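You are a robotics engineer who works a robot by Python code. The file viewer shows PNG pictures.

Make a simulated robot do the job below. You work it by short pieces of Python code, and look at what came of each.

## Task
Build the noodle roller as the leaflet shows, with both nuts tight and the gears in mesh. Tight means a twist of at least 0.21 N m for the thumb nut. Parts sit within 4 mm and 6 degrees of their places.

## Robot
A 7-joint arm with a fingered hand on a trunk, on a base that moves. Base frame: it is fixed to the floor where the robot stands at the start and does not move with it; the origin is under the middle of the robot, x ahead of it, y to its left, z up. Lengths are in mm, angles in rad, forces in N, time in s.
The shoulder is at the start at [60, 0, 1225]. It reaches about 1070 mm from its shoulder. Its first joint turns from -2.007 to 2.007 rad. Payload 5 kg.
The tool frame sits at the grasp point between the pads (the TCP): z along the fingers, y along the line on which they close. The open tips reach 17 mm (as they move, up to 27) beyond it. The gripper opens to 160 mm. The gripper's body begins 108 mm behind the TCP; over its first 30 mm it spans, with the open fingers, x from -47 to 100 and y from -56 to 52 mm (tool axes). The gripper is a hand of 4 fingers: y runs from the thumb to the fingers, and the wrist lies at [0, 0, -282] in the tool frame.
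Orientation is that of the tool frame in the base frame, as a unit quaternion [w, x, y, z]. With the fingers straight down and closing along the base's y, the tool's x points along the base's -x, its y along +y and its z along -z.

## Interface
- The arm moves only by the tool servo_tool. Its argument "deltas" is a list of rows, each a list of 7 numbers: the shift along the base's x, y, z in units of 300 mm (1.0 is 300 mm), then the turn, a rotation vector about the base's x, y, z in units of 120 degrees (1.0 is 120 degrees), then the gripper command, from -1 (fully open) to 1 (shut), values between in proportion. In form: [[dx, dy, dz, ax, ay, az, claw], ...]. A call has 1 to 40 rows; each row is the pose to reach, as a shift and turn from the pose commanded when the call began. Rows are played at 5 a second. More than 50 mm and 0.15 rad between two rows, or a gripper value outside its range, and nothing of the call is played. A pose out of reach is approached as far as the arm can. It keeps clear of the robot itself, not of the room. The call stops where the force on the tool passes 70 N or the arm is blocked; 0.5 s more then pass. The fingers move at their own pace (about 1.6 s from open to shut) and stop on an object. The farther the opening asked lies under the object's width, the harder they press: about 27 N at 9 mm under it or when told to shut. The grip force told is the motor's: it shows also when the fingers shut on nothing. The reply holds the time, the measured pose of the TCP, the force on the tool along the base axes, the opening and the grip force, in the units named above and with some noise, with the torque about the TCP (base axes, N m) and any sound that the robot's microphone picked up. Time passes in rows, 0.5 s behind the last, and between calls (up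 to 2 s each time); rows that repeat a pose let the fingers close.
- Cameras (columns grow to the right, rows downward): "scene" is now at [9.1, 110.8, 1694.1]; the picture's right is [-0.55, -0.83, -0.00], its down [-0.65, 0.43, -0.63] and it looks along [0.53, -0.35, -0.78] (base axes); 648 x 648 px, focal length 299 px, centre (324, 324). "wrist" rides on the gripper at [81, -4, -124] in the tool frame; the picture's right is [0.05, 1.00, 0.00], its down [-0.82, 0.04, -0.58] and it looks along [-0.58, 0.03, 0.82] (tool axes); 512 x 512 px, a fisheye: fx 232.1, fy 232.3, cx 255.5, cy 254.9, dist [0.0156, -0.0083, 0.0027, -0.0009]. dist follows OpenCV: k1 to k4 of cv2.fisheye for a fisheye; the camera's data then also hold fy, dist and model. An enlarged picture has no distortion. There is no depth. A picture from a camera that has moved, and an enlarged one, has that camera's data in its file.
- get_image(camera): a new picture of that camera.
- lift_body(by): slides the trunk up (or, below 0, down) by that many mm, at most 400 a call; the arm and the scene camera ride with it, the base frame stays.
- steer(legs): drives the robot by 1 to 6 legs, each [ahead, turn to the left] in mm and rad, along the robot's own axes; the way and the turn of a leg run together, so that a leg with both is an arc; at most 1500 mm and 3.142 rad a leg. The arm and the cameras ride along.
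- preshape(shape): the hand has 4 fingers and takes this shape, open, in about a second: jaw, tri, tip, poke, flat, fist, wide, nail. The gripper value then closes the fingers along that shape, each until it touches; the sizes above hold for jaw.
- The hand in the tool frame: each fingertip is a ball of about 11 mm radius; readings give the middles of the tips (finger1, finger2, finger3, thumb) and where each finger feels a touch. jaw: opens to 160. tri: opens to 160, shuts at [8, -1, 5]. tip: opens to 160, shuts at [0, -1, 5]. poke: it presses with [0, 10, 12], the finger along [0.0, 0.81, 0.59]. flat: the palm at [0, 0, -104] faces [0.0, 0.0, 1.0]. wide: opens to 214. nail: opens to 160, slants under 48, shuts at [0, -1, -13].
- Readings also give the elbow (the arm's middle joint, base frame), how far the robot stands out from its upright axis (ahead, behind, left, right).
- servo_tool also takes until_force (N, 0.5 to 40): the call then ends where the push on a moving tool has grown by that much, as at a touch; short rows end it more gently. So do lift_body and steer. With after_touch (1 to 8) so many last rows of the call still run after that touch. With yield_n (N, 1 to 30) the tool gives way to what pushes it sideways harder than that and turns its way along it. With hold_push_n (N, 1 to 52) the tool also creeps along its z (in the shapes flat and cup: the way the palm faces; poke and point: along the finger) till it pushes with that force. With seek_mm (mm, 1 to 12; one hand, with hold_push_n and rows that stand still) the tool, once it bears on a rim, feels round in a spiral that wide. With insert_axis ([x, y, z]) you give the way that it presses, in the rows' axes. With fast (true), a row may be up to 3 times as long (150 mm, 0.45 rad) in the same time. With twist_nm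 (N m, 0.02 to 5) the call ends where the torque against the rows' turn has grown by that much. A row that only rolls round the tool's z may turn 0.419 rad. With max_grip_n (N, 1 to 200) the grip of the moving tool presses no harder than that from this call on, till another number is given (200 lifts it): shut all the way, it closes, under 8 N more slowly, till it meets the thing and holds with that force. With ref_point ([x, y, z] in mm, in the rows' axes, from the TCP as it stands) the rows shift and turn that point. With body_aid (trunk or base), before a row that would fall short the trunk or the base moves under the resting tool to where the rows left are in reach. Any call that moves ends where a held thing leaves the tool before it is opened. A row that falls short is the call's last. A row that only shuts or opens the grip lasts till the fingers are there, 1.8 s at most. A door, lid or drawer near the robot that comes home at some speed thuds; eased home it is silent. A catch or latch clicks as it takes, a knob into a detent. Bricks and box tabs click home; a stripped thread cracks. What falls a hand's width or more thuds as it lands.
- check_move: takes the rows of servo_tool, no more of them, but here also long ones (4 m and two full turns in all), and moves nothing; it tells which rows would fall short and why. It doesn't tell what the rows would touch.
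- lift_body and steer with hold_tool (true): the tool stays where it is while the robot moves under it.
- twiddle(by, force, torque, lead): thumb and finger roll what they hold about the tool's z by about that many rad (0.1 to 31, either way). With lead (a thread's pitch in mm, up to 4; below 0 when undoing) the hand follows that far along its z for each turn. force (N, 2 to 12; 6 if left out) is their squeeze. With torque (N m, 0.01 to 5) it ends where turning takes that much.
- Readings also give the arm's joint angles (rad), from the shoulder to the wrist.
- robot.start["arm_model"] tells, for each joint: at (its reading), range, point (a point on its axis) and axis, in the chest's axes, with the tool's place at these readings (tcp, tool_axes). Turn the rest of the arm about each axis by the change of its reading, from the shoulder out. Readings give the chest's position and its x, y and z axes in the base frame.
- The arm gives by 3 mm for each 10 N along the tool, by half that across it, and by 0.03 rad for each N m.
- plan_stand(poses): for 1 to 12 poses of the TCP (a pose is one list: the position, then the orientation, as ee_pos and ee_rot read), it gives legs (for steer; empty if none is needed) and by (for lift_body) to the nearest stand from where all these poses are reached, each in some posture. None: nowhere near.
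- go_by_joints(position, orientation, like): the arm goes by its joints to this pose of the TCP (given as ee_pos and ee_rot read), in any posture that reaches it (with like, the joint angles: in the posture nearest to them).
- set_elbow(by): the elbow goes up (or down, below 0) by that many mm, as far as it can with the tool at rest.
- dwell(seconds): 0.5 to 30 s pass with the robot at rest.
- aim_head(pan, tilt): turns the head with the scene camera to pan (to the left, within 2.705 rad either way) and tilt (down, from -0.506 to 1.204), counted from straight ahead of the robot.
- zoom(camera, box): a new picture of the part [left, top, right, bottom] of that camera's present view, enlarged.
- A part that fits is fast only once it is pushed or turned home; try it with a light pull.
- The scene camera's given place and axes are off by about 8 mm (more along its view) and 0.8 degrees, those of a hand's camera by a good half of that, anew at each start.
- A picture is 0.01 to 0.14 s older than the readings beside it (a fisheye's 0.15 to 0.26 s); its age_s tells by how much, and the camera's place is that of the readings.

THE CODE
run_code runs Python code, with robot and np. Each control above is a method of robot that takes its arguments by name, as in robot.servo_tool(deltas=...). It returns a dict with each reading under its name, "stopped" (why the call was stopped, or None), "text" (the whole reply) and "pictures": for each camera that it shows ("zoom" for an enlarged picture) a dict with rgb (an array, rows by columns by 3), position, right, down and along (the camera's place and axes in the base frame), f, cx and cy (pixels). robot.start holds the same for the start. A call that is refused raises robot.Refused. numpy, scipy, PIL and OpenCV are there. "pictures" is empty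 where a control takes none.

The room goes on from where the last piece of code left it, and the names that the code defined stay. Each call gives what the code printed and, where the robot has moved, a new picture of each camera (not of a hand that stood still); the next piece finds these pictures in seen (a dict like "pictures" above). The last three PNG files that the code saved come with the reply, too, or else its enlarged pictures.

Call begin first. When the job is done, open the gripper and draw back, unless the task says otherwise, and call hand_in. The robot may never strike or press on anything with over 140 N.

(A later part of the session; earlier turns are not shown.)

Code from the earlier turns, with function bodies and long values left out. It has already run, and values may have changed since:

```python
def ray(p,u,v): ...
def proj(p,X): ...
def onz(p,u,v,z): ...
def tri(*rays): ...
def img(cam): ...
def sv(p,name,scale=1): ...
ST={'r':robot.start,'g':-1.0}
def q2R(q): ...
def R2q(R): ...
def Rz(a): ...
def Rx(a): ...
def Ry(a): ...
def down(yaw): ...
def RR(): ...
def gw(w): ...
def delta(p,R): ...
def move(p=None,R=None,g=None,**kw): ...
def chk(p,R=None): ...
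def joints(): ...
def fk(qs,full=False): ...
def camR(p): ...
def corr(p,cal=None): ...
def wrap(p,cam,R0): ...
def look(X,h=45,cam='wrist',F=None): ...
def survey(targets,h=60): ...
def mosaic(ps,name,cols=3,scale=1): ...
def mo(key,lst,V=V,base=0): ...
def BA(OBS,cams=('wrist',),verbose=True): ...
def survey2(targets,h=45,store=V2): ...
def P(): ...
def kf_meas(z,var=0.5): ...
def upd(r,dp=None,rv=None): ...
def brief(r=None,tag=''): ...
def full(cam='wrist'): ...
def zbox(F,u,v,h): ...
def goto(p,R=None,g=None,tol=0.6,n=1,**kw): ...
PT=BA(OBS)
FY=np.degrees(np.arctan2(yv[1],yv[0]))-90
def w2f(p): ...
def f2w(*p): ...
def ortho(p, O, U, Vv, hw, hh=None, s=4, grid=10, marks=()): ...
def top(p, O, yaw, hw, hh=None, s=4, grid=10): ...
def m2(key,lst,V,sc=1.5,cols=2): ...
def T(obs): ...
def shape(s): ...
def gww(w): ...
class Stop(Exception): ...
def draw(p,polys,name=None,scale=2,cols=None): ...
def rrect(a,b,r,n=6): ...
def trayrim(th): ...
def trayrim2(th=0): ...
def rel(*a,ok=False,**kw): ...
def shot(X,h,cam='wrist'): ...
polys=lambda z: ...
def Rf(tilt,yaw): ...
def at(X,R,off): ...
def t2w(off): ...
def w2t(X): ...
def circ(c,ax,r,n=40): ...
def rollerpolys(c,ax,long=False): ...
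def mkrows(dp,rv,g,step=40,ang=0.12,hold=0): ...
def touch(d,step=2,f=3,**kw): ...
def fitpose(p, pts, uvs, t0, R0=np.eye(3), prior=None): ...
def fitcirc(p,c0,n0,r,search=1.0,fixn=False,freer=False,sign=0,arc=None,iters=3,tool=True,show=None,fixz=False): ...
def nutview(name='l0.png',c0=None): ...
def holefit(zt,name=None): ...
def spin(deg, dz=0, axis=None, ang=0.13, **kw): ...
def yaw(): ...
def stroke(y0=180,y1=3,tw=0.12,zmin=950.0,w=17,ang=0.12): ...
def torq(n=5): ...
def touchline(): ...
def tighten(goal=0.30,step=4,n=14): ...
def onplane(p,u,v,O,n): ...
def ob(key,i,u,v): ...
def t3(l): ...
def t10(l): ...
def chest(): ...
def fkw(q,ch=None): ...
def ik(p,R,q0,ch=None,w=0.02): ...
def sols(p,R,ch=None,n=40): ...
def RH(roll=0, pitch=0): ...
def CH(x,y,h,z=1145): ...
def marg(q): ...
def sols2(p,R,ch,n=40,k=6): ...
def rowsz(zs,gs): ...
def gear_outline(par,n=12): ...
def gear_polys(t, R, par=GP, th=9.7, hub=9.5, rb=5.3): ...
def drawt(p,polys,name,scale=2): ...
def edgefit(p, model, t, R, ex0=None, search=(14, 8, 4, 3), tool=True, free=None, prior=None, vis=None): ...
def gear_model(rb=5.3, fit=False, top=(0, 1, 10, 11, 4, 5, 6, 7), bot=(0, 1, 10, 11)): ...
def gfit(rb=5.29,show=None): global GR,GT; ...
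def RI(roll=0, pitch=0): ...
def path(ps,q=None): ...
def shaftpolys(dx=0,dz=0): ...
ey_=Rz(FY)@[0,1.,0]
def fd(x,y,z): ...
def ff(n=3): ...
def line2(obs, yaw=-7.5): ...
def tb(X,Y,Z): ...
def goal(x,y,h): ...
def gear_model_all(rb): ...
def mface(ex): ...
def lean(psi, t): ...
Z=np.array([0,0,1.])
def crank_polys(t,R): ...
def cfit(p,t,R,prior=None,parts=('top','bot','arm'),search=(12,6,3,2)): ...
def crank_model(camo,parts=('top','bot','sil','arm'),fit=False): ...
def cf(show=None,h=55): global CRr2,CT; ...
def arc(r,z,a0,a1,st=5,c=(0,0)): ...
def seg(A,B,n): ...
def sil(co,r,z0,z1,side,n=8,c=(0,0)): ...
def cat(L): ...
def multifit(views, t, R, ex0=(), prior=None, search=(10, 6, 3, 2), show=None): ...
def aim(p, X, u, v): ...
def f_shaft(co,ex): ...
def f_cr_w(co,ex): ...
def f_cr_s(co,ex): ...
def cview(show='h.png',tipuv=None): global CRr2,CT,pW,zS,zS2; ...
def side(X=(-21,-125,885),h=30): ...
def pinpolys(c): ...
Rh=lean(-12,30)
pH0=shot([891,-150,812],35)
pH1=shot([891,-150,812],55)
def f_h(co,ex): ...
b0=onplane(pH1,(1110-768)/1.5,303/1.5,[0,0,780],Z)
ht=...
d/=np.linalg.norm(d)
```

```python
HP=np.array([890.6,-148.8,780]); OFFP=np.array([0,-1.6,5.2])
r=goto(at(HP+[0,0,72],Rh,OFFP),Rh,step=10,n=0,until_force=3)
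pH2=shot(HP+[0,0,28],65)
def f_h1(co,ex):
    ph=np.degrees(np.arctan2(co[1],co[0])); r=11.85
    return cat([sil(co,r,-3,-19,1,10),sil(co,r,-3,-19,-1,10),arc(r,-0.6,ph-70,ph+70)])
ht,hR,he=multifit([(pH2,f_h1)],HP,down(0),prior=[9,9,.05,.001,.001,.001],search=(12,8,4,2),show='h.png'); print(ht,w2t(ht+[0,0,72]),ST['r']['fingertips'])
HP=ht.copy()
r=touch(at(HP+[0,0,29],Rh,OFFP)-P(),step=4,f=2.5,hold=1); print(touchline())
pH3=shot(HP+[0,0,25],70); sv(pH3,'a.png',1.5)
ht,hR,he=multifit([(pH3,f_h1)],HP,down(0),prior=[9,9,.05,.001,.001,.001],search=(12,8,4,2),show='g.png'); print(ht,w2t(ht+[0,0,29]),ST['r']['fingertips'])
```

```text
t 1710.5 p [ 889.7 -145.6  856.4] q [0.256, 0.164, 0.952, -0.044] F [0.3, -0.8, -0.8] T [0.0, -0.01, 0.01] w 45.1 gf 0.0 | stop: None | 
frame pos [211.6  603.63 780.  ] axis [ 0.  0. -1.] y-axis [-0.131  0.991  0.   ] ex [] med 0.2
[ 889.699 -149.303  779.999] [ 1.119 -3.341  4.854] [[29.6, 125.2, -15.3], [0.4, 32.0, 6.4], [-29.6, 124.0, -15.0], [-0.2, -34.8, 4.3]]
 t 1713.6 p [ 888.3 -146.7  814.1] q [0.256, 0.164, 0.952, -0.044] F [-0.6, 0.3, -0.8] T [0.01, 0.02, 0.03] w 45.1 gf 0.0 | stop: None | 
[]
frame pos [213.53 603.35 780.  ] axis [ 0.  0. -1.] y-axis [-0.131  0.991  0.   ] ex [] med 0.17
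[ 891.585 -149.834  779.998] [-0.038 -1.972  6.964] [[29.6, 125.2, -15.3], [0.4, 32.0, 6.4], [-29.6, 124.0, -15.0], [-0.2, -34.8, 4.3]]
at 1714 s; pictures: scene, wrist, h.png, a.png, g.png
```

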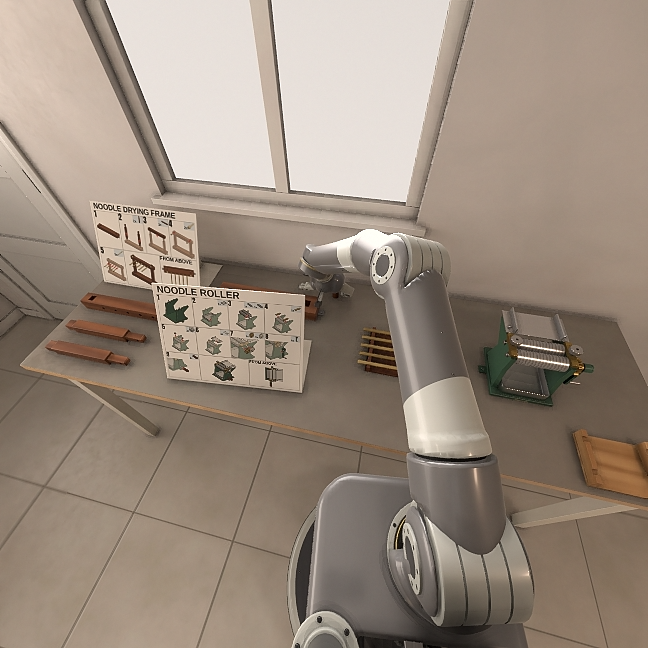

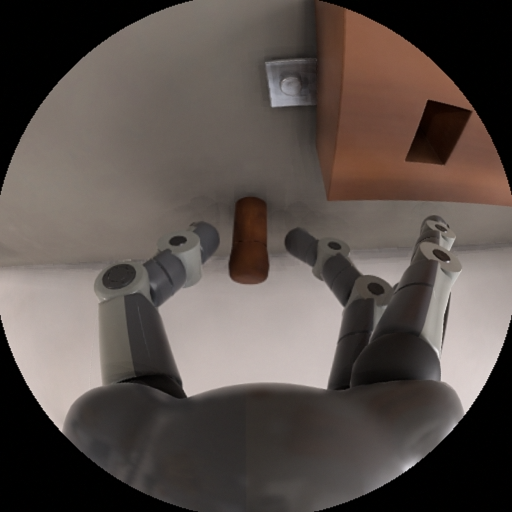

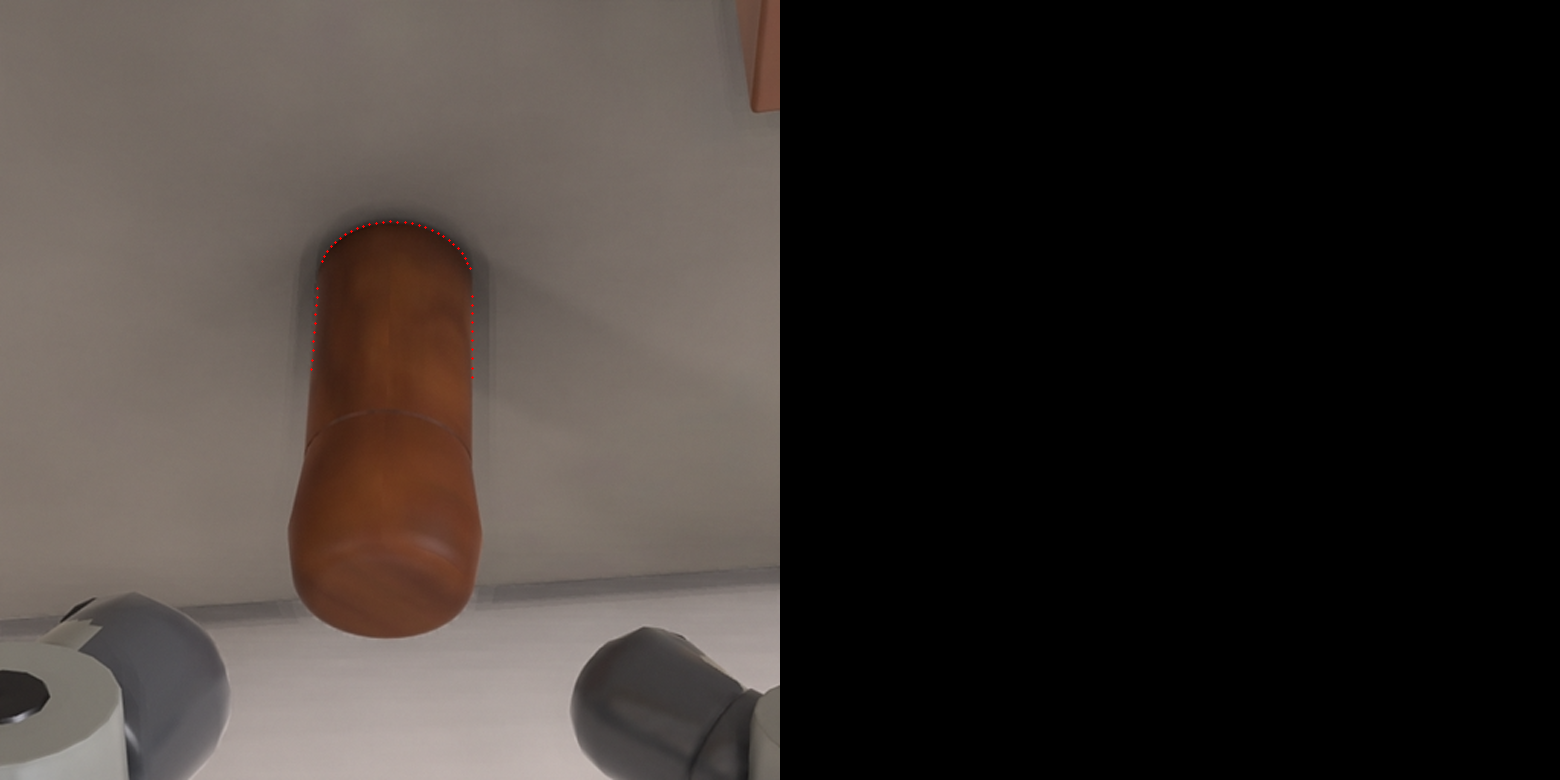

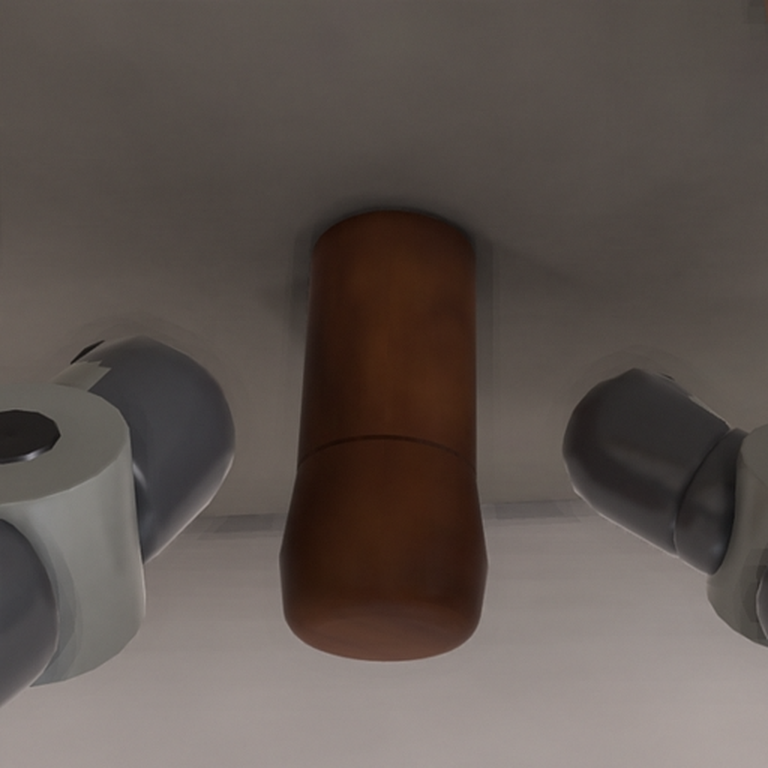

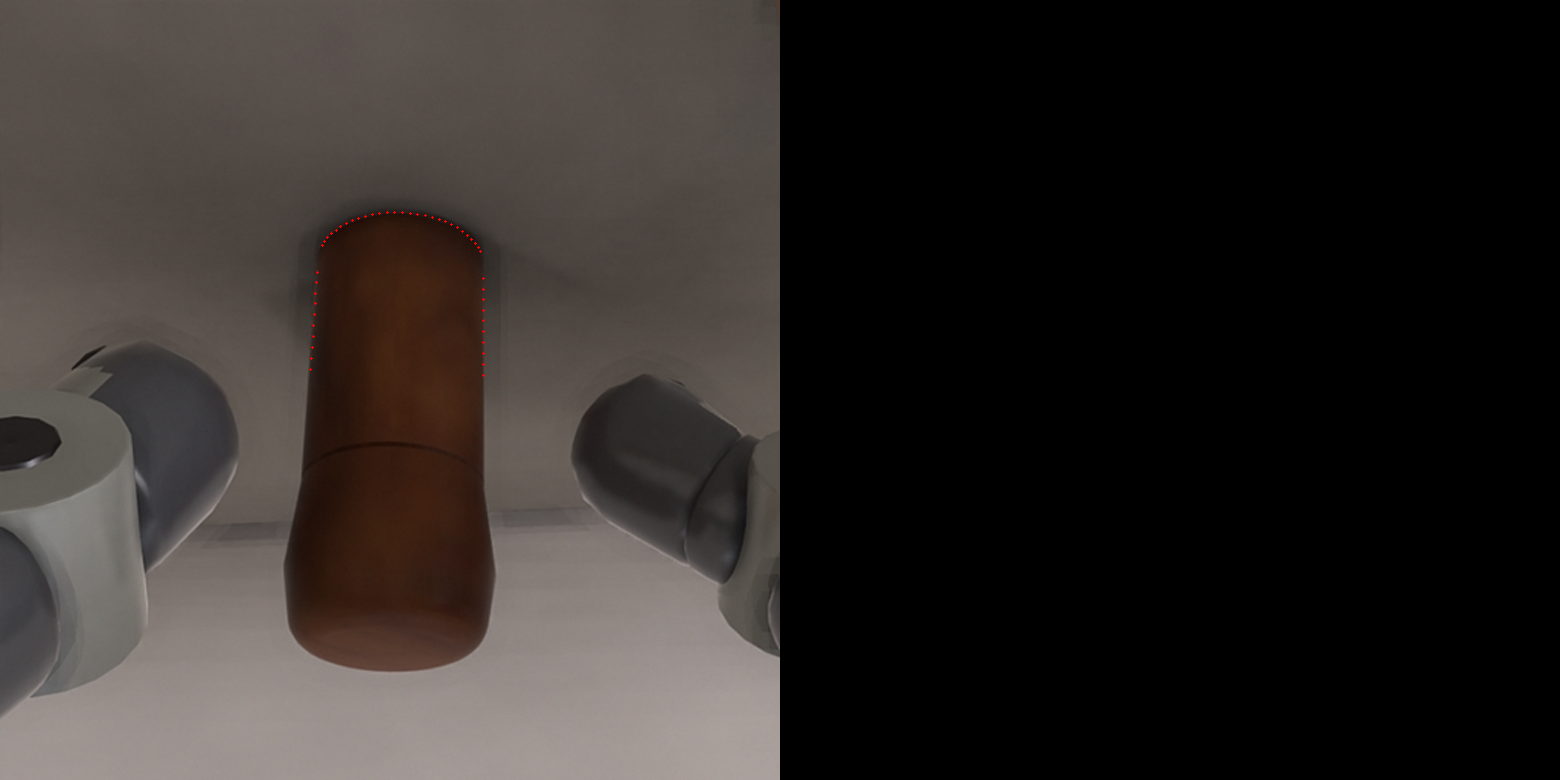

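```python
HR0=corr(pH3)['tR'].T@down(FY-12)   # own frame: z towards the mouth
r=rel(RR()@[0.3,-0.5,1.6],step=2,hold=1,q=True)
r=rel(g=gw(31),hold=3,q=True); print(r['grip_width'],r['fingertips'])
pH4=shot(HP+[0,0,25],70)
zs=[-0.1,-0.2,-0.3,-0.4,-0.3,1,5,10,16,22,25,25,25]
gs=[gw(26),gw(21),gw(15)]+[gw(8)]*10
r=robot.servo_tool(deltas=rowsz(zs,gs),max_grip_n=13); upd(r,np.array([0,0,25.]),np.zeros(3)); ST['g']=gw(8); brief(r); print(r['fingertips'])
pH5=shot(t2w([0,-1.5,8]),70); mosaic([pH4,pH5],'m.png',2,1.5)
```

```text
30.9 [[29.6, 125.2, -15.3], [-0.2, 25.4, 5.5], [-29.5, 124.1, -13.8], [-0.2, -28.3, 3.6]]
 t 1720.1 p [ 888.7 -146.5  838. ] q [0.256, 0.164, 0.952, -0.044] F [-0.3, -0.3, 0.0] T [0.0, 0.0, -0.01] w 22.2 gf 12.9 | stop: None | mean force: [-0.1, -0.14, 0.0] ; touch: [-, [1.5, 11.5, 3.7], -, [-1.2, -12.2, 3.7]]
[[30.0, 107.0, -1.6], [0.4, 18.5, 5.2], [-29.5, 102.3, 2.6], [-0.4, -21.5, 3.1]]
at 1721 s; pictures: scene, wrist, m.png
```

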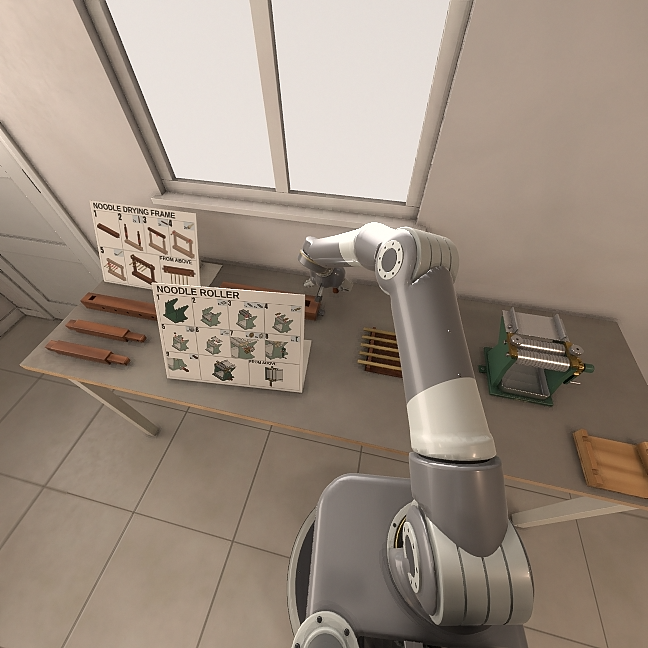

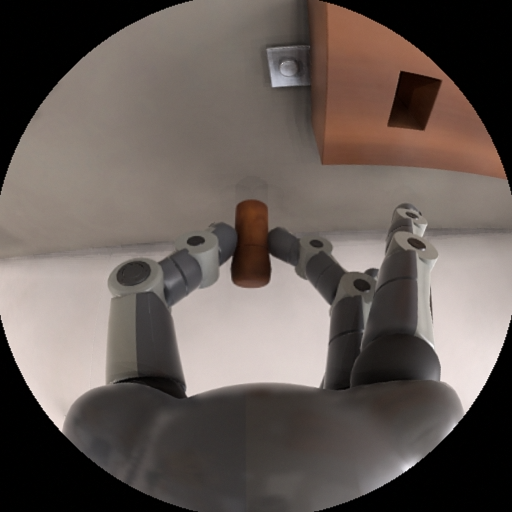

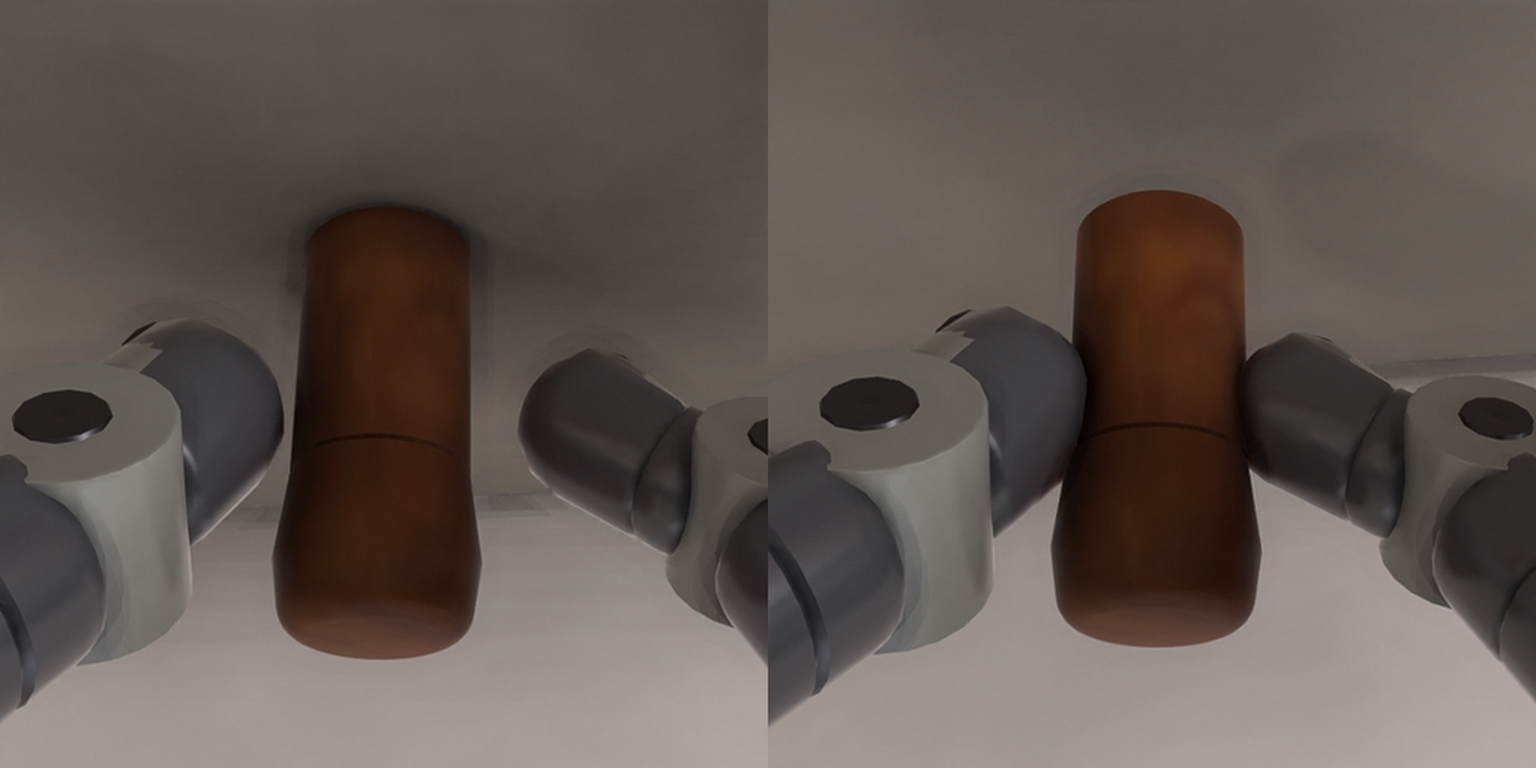

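```python
HD=[33.5,55.5,10.0,11.85]
def f_hw(co,ex):
    hs,htop,rt,r=ex if len(ex) else HD
    ph=np.degrees(np.arctan2(co[1],co[0]))
    return cat([sil(co,r,-3,-17,1,10),sil(co,r,-3,-17,-1,10),arc(r,-0.6,ph-70,ph+70),arc(r-0.2,-hs,ph-50,ph+50),arc(rt,-htop,ph+140,ph+220)])
t4,R4,e=multifit([(pH4,f_hw)],np.array([890.7,-149.4,780]),down(FY-12),ex0=HD,prior=[0.1,9,.1,.001,.001,.001,5,5,1,0.3],search=(12,8,4,2),show='g.png'); HD=list(e)
p4=corr(pH4); HT=p4['tR'].T@(t4-p4['tp']); HR=p4['tR'].T@R4; print(HT,HR[:,2])
def hf(show=None):
    global HT,HR
    p=shot(t2w([0,-1.5,8]),70); pw=corr(p)
    t,R,_=multifit([(p,f_hw)],pw['tp']+pw['tR']@HT,pw['tR']@HR,prior=[9,9,9,.2,.2,.2],search=(10,6,3,2),show=show)
    HT=pw['tR'].T@(t-pw['tp']); HR=pw['tR'].T@R; a=HR[:,2]
    print('   in hand',HT.round(2),'tilt',np.degrees(np.arctan2(a[0],a[2])).round(2),'side',np.degrees(np.arcsin(a[1])).round(2),ST['r']['grip_width'],ST['r']['gripper_force'],touchline())
    return p
hf()
r=rel((0,0,5),g=gw(5),step=3,hold=4,max_grip_n=16,q=True); hf()
rows=[[a*6/300,b*8/300,c*8/300,0,0,0,gw(5)] for a,b,c in [(-1,0,0),(0,0,0),(-1,0,0),(0,0,0),(0,1,0),(0,-1,0),(0,1,0),(0,-1,0),(0,0,1),(0,0,0),(0,0,1),(0,0,0),(0,0,1),(0,0,0),(0,0,0)]]
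r=robot.servo_tool(deltas=rows); upd(r); hf()
upd(robot.dwell(seconds=8)); hf('h.png');
```

```text
frame pos [212.76 602.56 780.15] axis [ 0.  0. -1.] y-axis [0.208 0.978 0.   ] ex [35.8  56.49 10.04 11.69] med 0.22
[13.759 -2.785 30.078] [ 0.502 -0.     0.865]
frame pos [210.66 604.33 808.24] axis [ 0.041 -0.026 -0.999] y-axis [ 0.209  0.978 -0.017] ex [] med 0.19
   in hand [14.17 -1.51 26.05] tilt 27.51 side -0.96 22.2 13.5 ['touch: [-, [1.6, 10.5, 4.6], -, [-1.6, -11.6, 4.7]]']
frame pos [210.49 604.11 813.26] axis [ 0.038 -0.029 -0.999] y-axis [ 0.209  0.978 -0.021] ex [] med 0.07
   in hand [14.22 -1.42 25.89] tilt 27.62 side -1.24 21.8 15.6 ['touch: [-, [1.4, 11.3, 4.0], -, [-1.4, -12.7, 4.1]]']
frame pos [210.7  604.19 814.11] axis [ 0.035 -0.035 -0.999] y-axis [ 0.21   0.977 -0.027] ex [] med 0.12
   in hand [14.2  -1.45 25.93] tilt 27.7 side -1.54 21.8 16.0 ['touch: [-, [0.6, 10.8, 3.7], -, [-1.3, -12.6, 4.2]]']
frame pos [210.72 604.17 814.24] axis [ 0.039 -0.028 -0.999] y-axis [ 0.209  0.978 -0.019] ex [] med 0.06
   in hand [14.19 -1.38 25.9 ] tilt 27.57 side -1.08 21.8 15.5 ['touch: [-, [1.3, 10.7, 3.8], -, [-0.9, -12.2, 4.2]]']
at 1735 s; pictures: scene, wrist, g.png, h.png
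```

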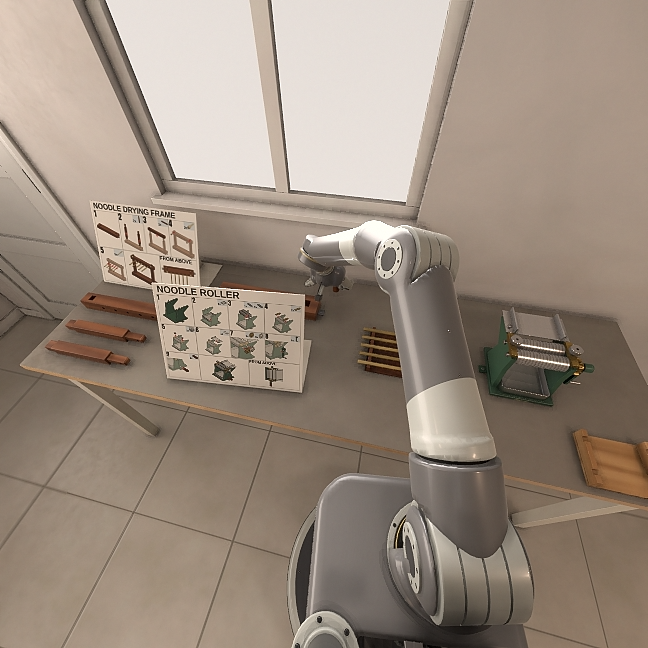

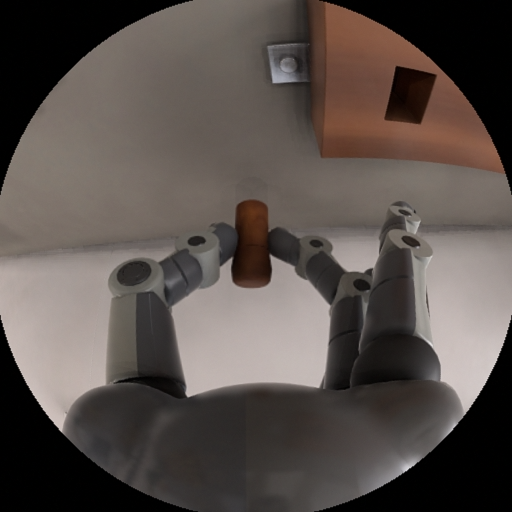

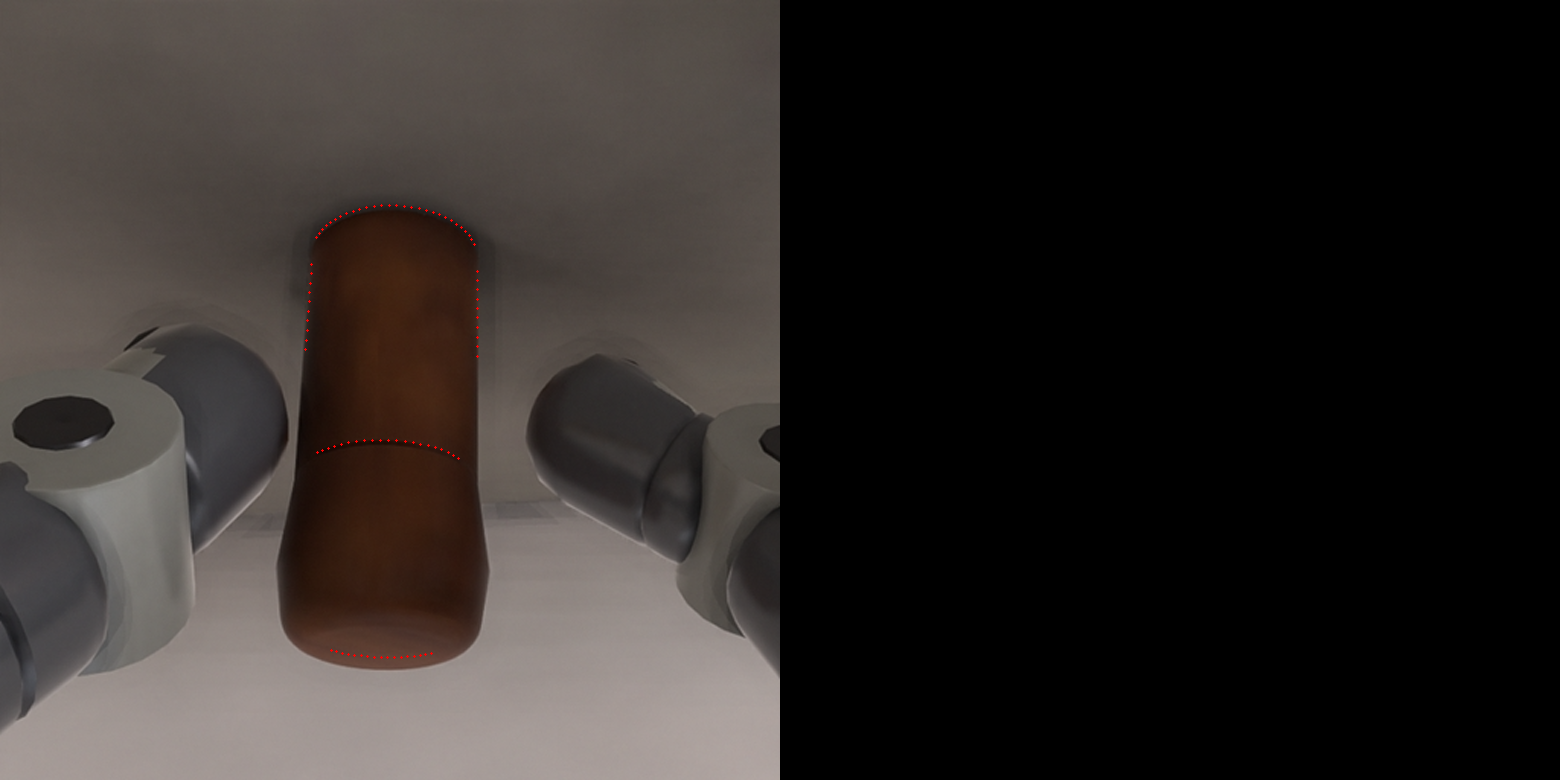

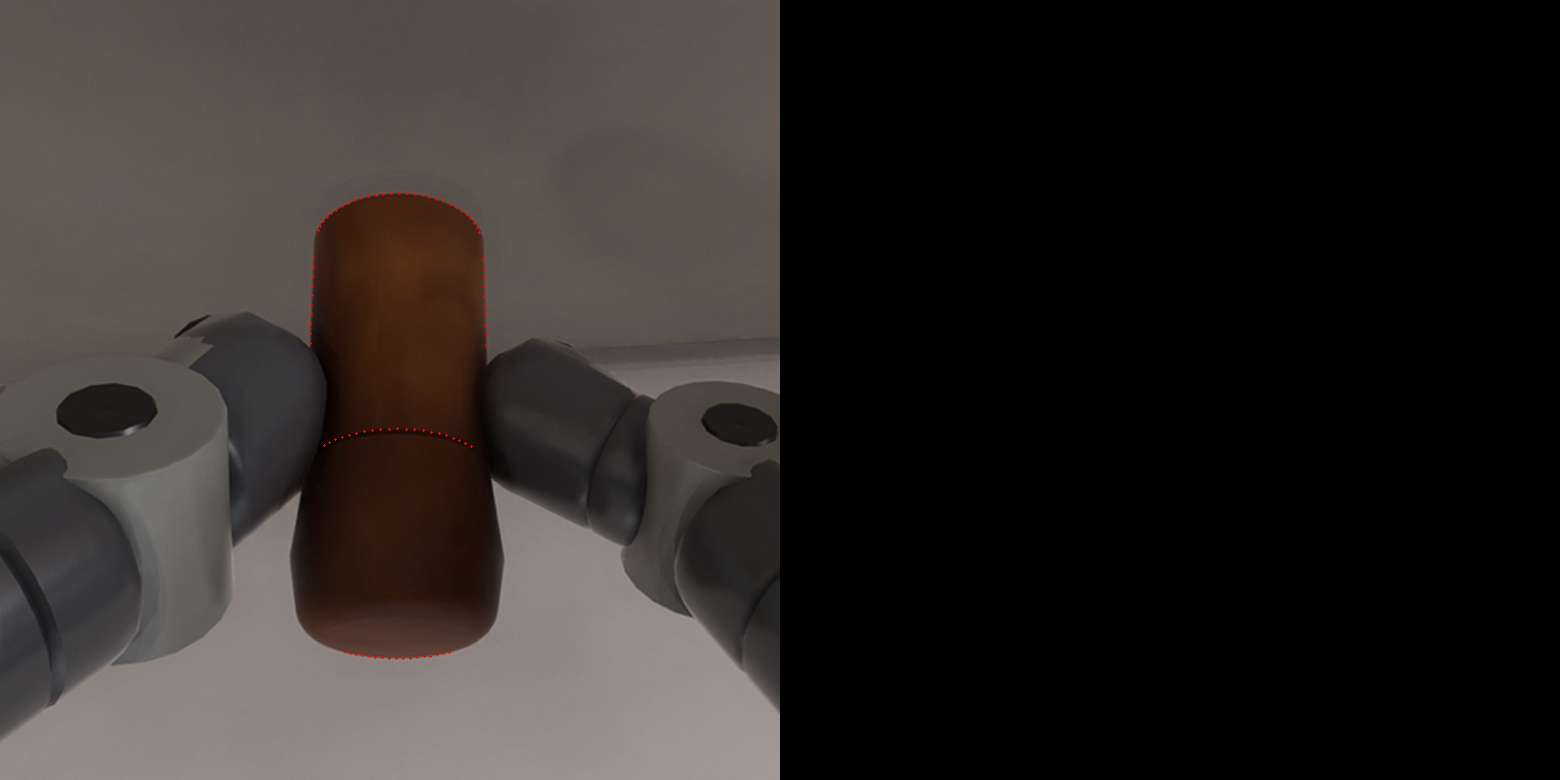

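```python
t4,R4,e=multifit([(pH4,f_hw)],np.array([890.7,-149.4,780]),down(FY-12),ex0=[35.5,58.3,10.0,11.9],prior=[0.1,9,.1,.001,.001,.001,5,5,1,0.3],search=(6,4,2)); HD=list(e)
hf()
r=move((850,-180,915),Rh,step=20,q=True)
r=move((770,-290,1040),Rh,step=35,q=True)
r=move((540,-355,1120),down(FY-45),step=35,ang=0.1); joints()
r=robot.steer(legs=[[-115,0]]); upd(r)
goal(-60,-905,-0.08); hf()
upd(robot.aim_head(pan=-0.1,tilt=1.0))
path([(f2w(-40,-230,1020),down(FY-90)),(f2w(-21,-225,900),RH(90,55)),(f2w(-21,-215,835),RH(90,28)),(f2w(-21,-140,832),RH(90,28))]);
```

```text
frame pos [212.76 602.6  780.13] axis [ 0.  0. -1.] y-axis [0.208 0.978 0.   ] ex [35.83 58.22  9.97 11.7 ] med 0.19
frame pos [214.   603.52 811.05] axis [-0.006 -0.04  -0.999] y-axis [ 0.21   0.977 -0.04 ] ex [] med 0.22
   in hand [12.89 -1.32 30.34] tilt 29.95 side -2.3 20.8 15.3 ['touch: [-, [0.9, 12.3, 4.7], -, [-0.7, -11.3, 3.6]]']
 t 1742.5 p [ 539.3 -354.1 1120.1] q [0.002, 0.441, 0.897, 0.0] F [0.2, -0.4, 0.1] T [-0.02, -0.06, 0.0] w 20.5 gf 16.3 | stop: None | touch: [-, [0.9, 11.0, 5.0], -, [-1.0, -10.6, 3.8]]
J [0.737, -0.002, 0.721, 2.002, -0.379, 1.34, -1.051] elbow [166.1, -345.8, 1531.4] trunk [-753.0, 237.0] xy [64.6, -350.1, -0.004] out [591.0, 302.0, 345.0, 345.0]
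[ -49.6   -896.7     -1.547] ['touch: [-, [1.3, 11.9, 5.5], -, [-0.9, -10.9, 3.6]]']
 t 1755.0 p [ 422.2 -944.6 1120.2] q [0.002, 0.48, 0.877, 0.0] F [-0.4, 1.8, -0.4] T [0.0, -0.02, 0.01] w 20.5 gf 16.2 | stop: None | touch: [-, [1.0, 12.1, 5.3], -, [-0.1, -11.0, 4.1]]
J [0.733, 0.003, 0.721, 1.998, -0.384, 1.342, -1.045] elbow [52.3, -906.9, 1530.0] trunk [-752.0, 238.0] xy [-50.4, -895.2, -0.092] out [592.0, 302.0, 345.0, 345.0]
frame pos [-157.54 -239.02 1089.38] axis [-0.357  0.355 -0.864] y-axis [ 0.751  0.66  -0.04 ] ex [] med 0.23
   in hand [12.44 -1.33 30.14] tilt 30.36 side -2.62 20.5 16.2 ['touch: [-, [1.5, 12.1, 4.5], -, [-1.4, -11.4, 4.0]]']
[ 0.46  0.42  0.58  1.8  -0.59  1.17 -0.05] 0.0 [ 182. -981. 1483.] wrist [ 531. -943. 1302.]
[ 0.85  0.88  0.78  1.77 -0.21  0.95 -0.49] 0.0 [  218. -1140.  1370.] wrist [  530. -1101.  1131.]
[ 1.01  1.34  0.86  1.58 -0.17  1.13 -0.84] 0.0 [  211. -1228.  1209.] wrist [  520. -1177.   967.]
[ 0.93  1.35  0.89  1.66 -0.09  0.95 -0.75] 0.0 [  236. -1211.  1206.] wrist [  529. -1103.   964.]
at 1757 s; pictures: scene, wrist, 1925_zoom.png, 1935_zoom.png
```

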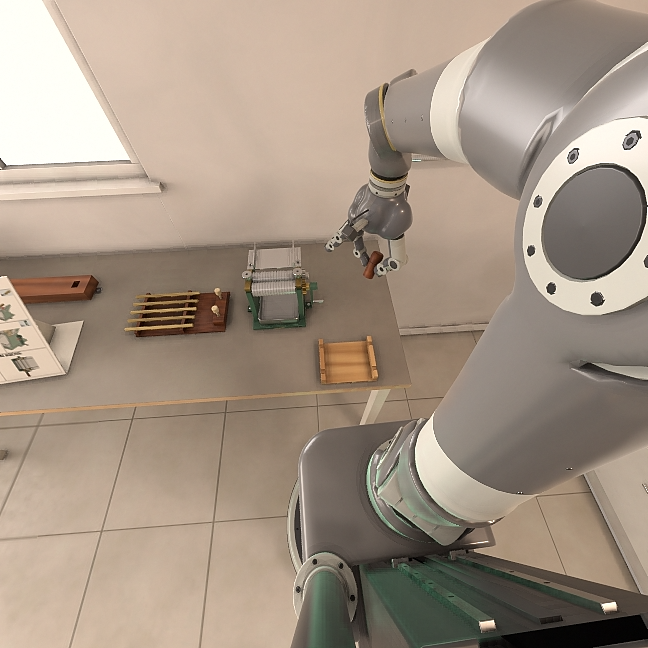

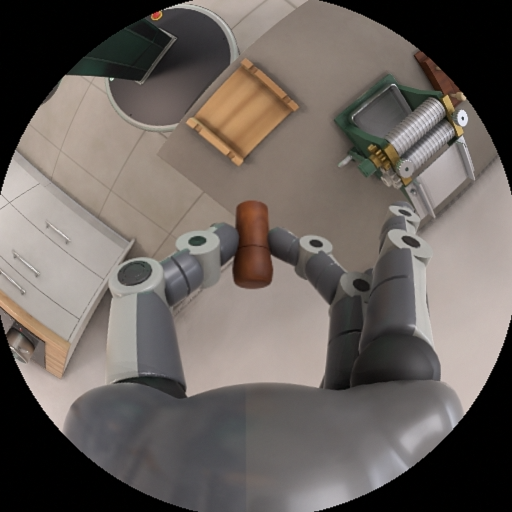

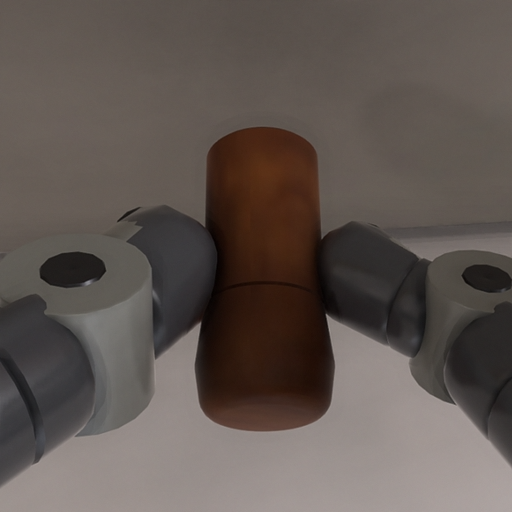

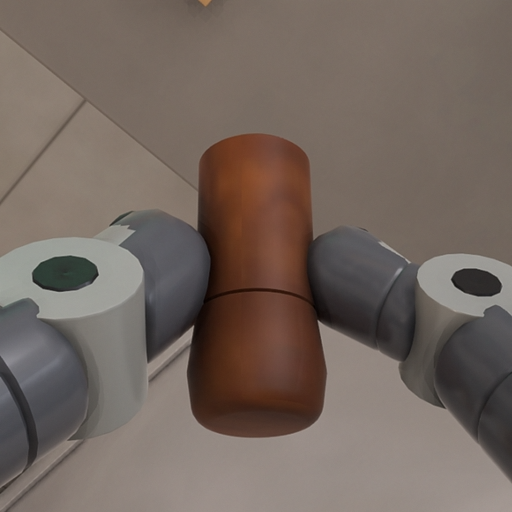

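```python
r=move(f2w(-40,-230,1020),down(FY-90),step=35,ang=0.1,q=True)
r=move(f2w(-21,-230,900),RH(90,55),step=25,ang=0.08,q=True); joints()
hf(); Rt=RH(90)@HR.T
r=move(at(f2w(-21,-175,850),Rt,HT),Rt,step=20,ang=0.08); joints()
r=goto(at(f2w(-21,-165,829.4),Rt,HT),Rt,step=6,n=0,until_force=4); joints(); print([w2f(t2w(t)).round(0) for t in ST['r']['fingertips']])
pW=shot(f2w(-21,-170,829.4),85)
S=full('scene'); zS=look(f2w(-21,-160,835),26,'scene',S)
def pinp(c): return [circ(c,ey_,2.8),circ(c+fd(0,1.2,0),ey_,4),circ(c+fd(0,32,0),ey_,4)]
draw(pW,pinp(f2w(-21,-145,829.4)),'g.png',2); sv(zS,'z.png',1.6)
```

```text
J [0.855, 0.874, 0.771, 1.758, -0.213, 0.963, -0.506] elbow [217.6, -1143.3, 1370.3] trunk [-752.0, 238.0] xy [-50.4, -895.2, -0.094] out [721.0, 302.0, 345.0, 345.0]
frame pos [ -23.63 -203.29  882.55] axis [-0.039  0.92  -0.39 ] y-axis [ 0.999  0.036 -0.016] ex [] med 0.22
   in hand [12.61 -1.31 30.25] tilt 32.04 side -2.11 20.5 15.8 ['touch: [-, [0.7, 12.1, 5.4], -, [-0.8, -11.8, 4.1]]']
 t 1764.4 p [ 554.2 -922.9  856. ] q [-0.314, 0.667, 0.566, 0.37] F [0.4, 0.5, 0.7] T [0.0, 0.01, 0.0] w 20.5 gf 16.0 | stop: None | touch: [-, [1.3, 11.2, 4.3], -, [-1.1, -10.9, 3.8]]
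J [1.007, 1.239, 0.876, 1.665, -0.133, 1.023, -0.744] elbow [204.2, -1221.2, 1242.5] trunk [-752.0, 238.0] xy [-50.4, -895.2, -0.094] out [724.0, 302.0, 345.0, 385.0]
 t 1766.0 p [ 554.5 -913.3  834.6] q [-0.313, 0.669, 0.563, 0.37] F [-0.3, 0.4, -0.5] T [-0.01, 0.03, 0.01] w 20.5 gf 15.7 | stop: None | touch: [-, [1.0, 11.7, 4.9], -, [-0.7, -10.5, 3.7]]
J [0.991, 1.274, 0.862, 1.667, -0.122, 0.976, -0.742] elbow [214.8, -1225.7, 1226.9] trunk [-752.0, 238.0] xy [-50.4, -895.2, -0.094] out [723.0, 302.0, 345.0, 385.0]
[array([  83., -184.,  859.]), array([  -3., -195.,  832.]), array([  81., -215.,  808.]), array([ -42., -194.,  832.])]
at 1767 s; pictures: scene, wrist, g.png, z.png
```

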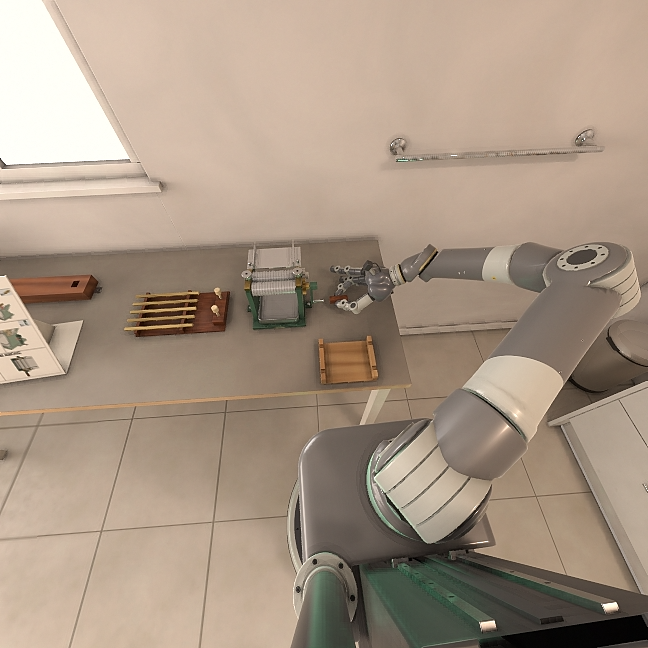

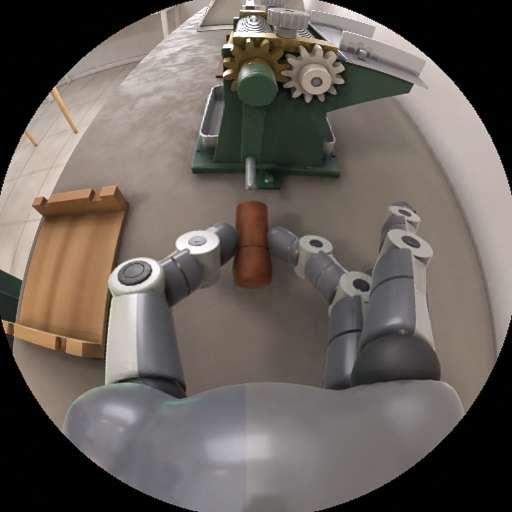

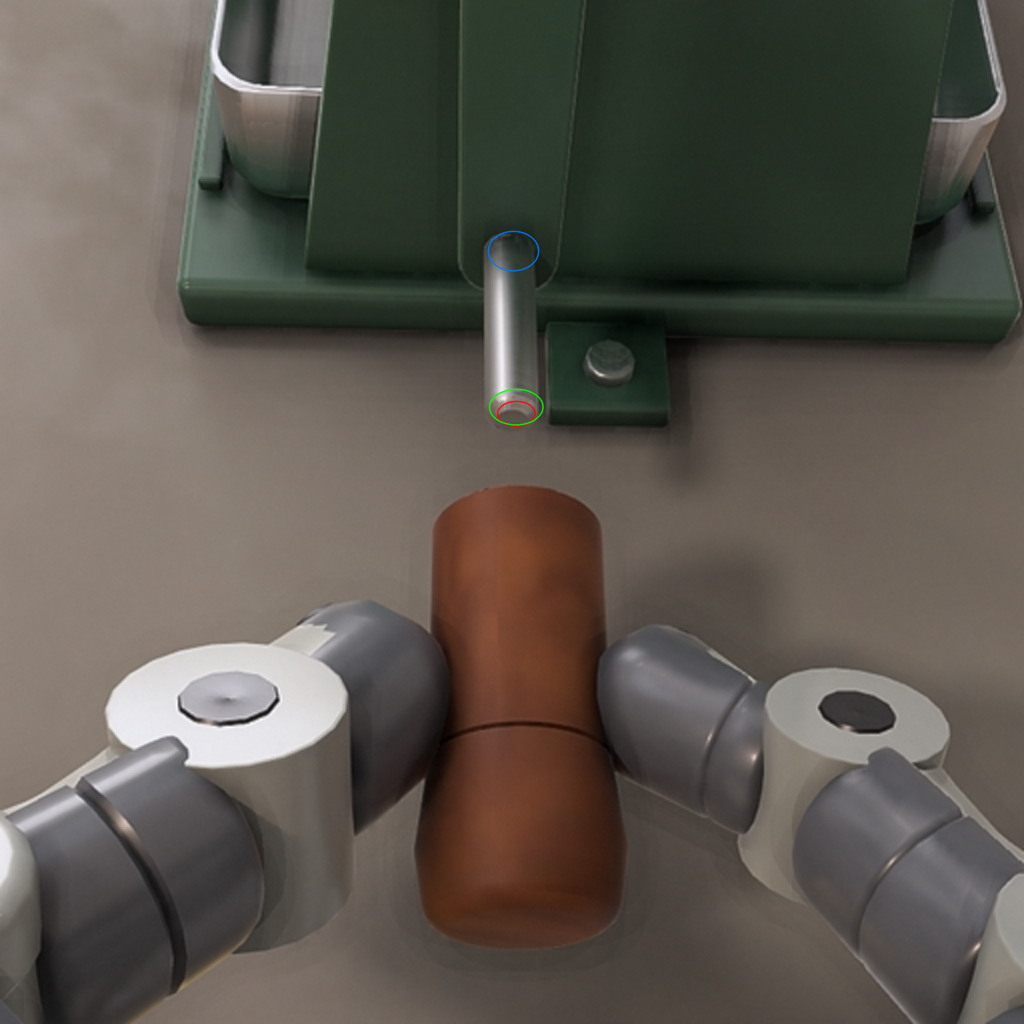

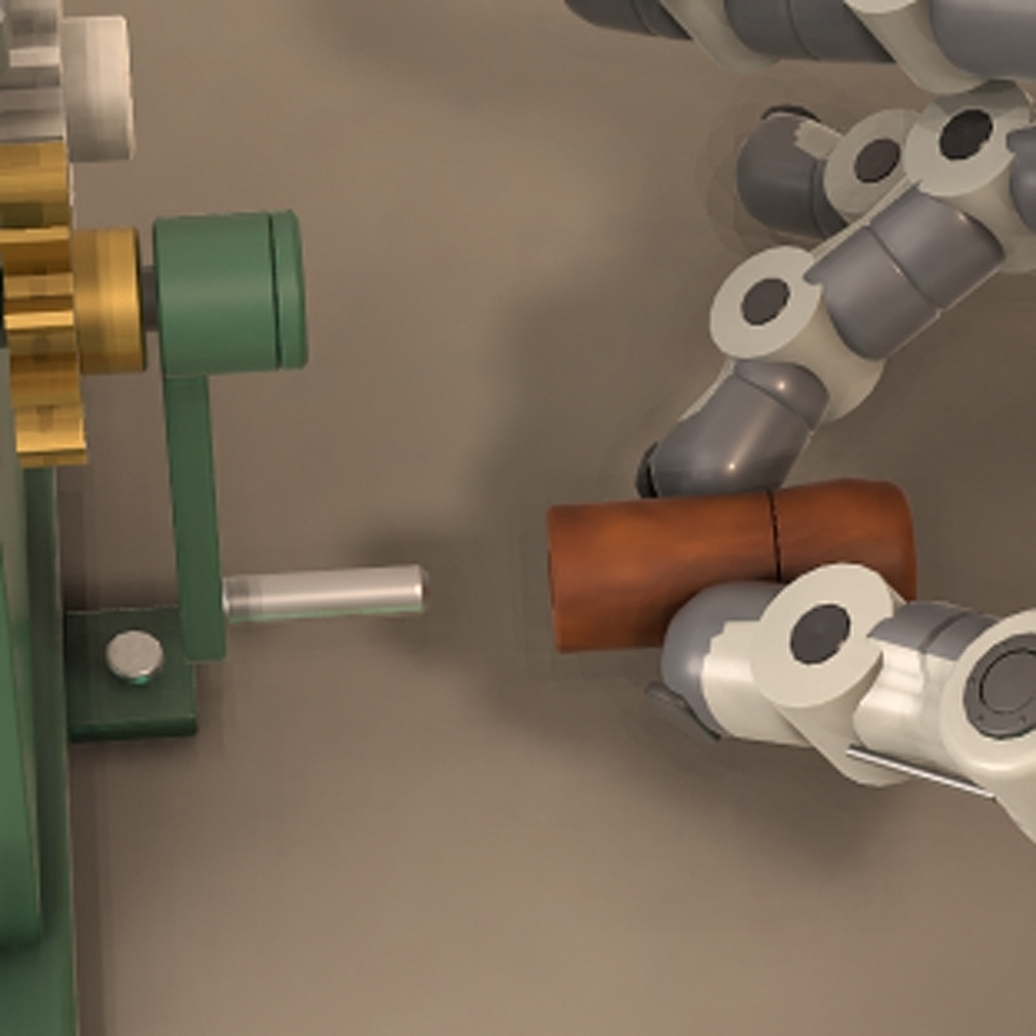

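```python
def f_pin_w(co,ex):
    ph=np.degrees(np.arctan2(co[1],co[0])); return cat([sil(co,4,2.5,26,1,14),sil(co,4,2.5,26,-1,14),arc(2.8,0,ph+140,ph+220,10)])
def f_pin_s(co,ex):
    ph=np.degrees(np.arctan2(co[1],co[0])); return cat([sil(co,4,2.5,26,1,14),sil(co,4,2.5,26,-1,14),arc(2.8,0,ph-50,ph+50,10)])
def f_hs(co,ex):
    ph=np.degrees(np.arctan2(co[1],co[0])); r=HD[3]+0.2
    return cat([sil(co,r,-2,-15,1,10),sil(co,r,-2,-15,-1,10),sil(co,r,-16,-34,SD,10),arc(r-0.3,0,ph-50,ph+50),arc(r-0.2,-HD[0],ph+SD*5,ph+SD*60) if SD>0 else arc(r-0.2,-HD[0],ph-60,ph-5)])
def hview(show='h.png',shaft=True):
    global HT,HR,pW,zS,PT,SD
    pW=shot(f2w(-21,-165,829.4),85); pw=corr(pW)
    S=full('scene'); zS=look(f2w(-21,-160,835),26,'scene',S)
    PT,_,_=multifit([(pW,f_pin_w)],PT,RH(90),prior=[9,9,0.01,1e-4,1e-4,1e-4],search=(8,4,2))
    # put the head camera on the pin
    z2=aim(zS,PT,*SUV); ps,_,_=multifit([(z2,f_pin_s)],PT,RH(90),prior=[9,9,0.01,1e-4,1e-4,1e-4],search=(12,6,3,2)); z2=aim(z2,PT,*proj(corr(z2),ps))
    R0=pw['tR']@HR; t0=pw['tp']+pw['tR']@HT
    co=R0.T@(corr(z2)['position']-t0); SD=1 if (R0@sil(co,12,0,1,1,2)[0][0])[0]>(R0@sil(co,12,0,1,-1,2)[0][0])[0] else -1
    t,R,_=multifit([(pW,f_hw),(z2,f_hs)],t0,R0,prior=[9,9,9,.2,.2,.2],search=(10,6,3,2),show=show)
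    HT=pw['tR'].T@(t-pw['tp']); HR=pw['tR'].T@R; off=w2f(PT)-w2f(t); print('   in hand',HT.round(2),'offset to pin',off.round(2))
    return off,R
PT=f2w(-21.7,-145,829.4); SUV=(428/1.6,589/1.6)
off,R=hview()
```

```text
frame pos [ -21.58 -142.36  829.4 ] axis [-0.  1.  0.] y-axis [ 1.  0. -0.] ex [] med 0.01
frame pos [ -21.43 -141.18  829.4 ] axis [-0.  1. -0.] y-axis [1. 0. 0.] ex [] med 0.3
frame pos [ -21.15 -165.63  829.27] axis [-0.012  1.    -0.02 ] y-axis [ 1.     0.012 -0.003] ex [] med 0.3
   in hand [12.55 -1.32 30.36] offset to pin [-0.43 23.26  0.13]
at 1767 s; pictures: scene, wrist, h.png
```

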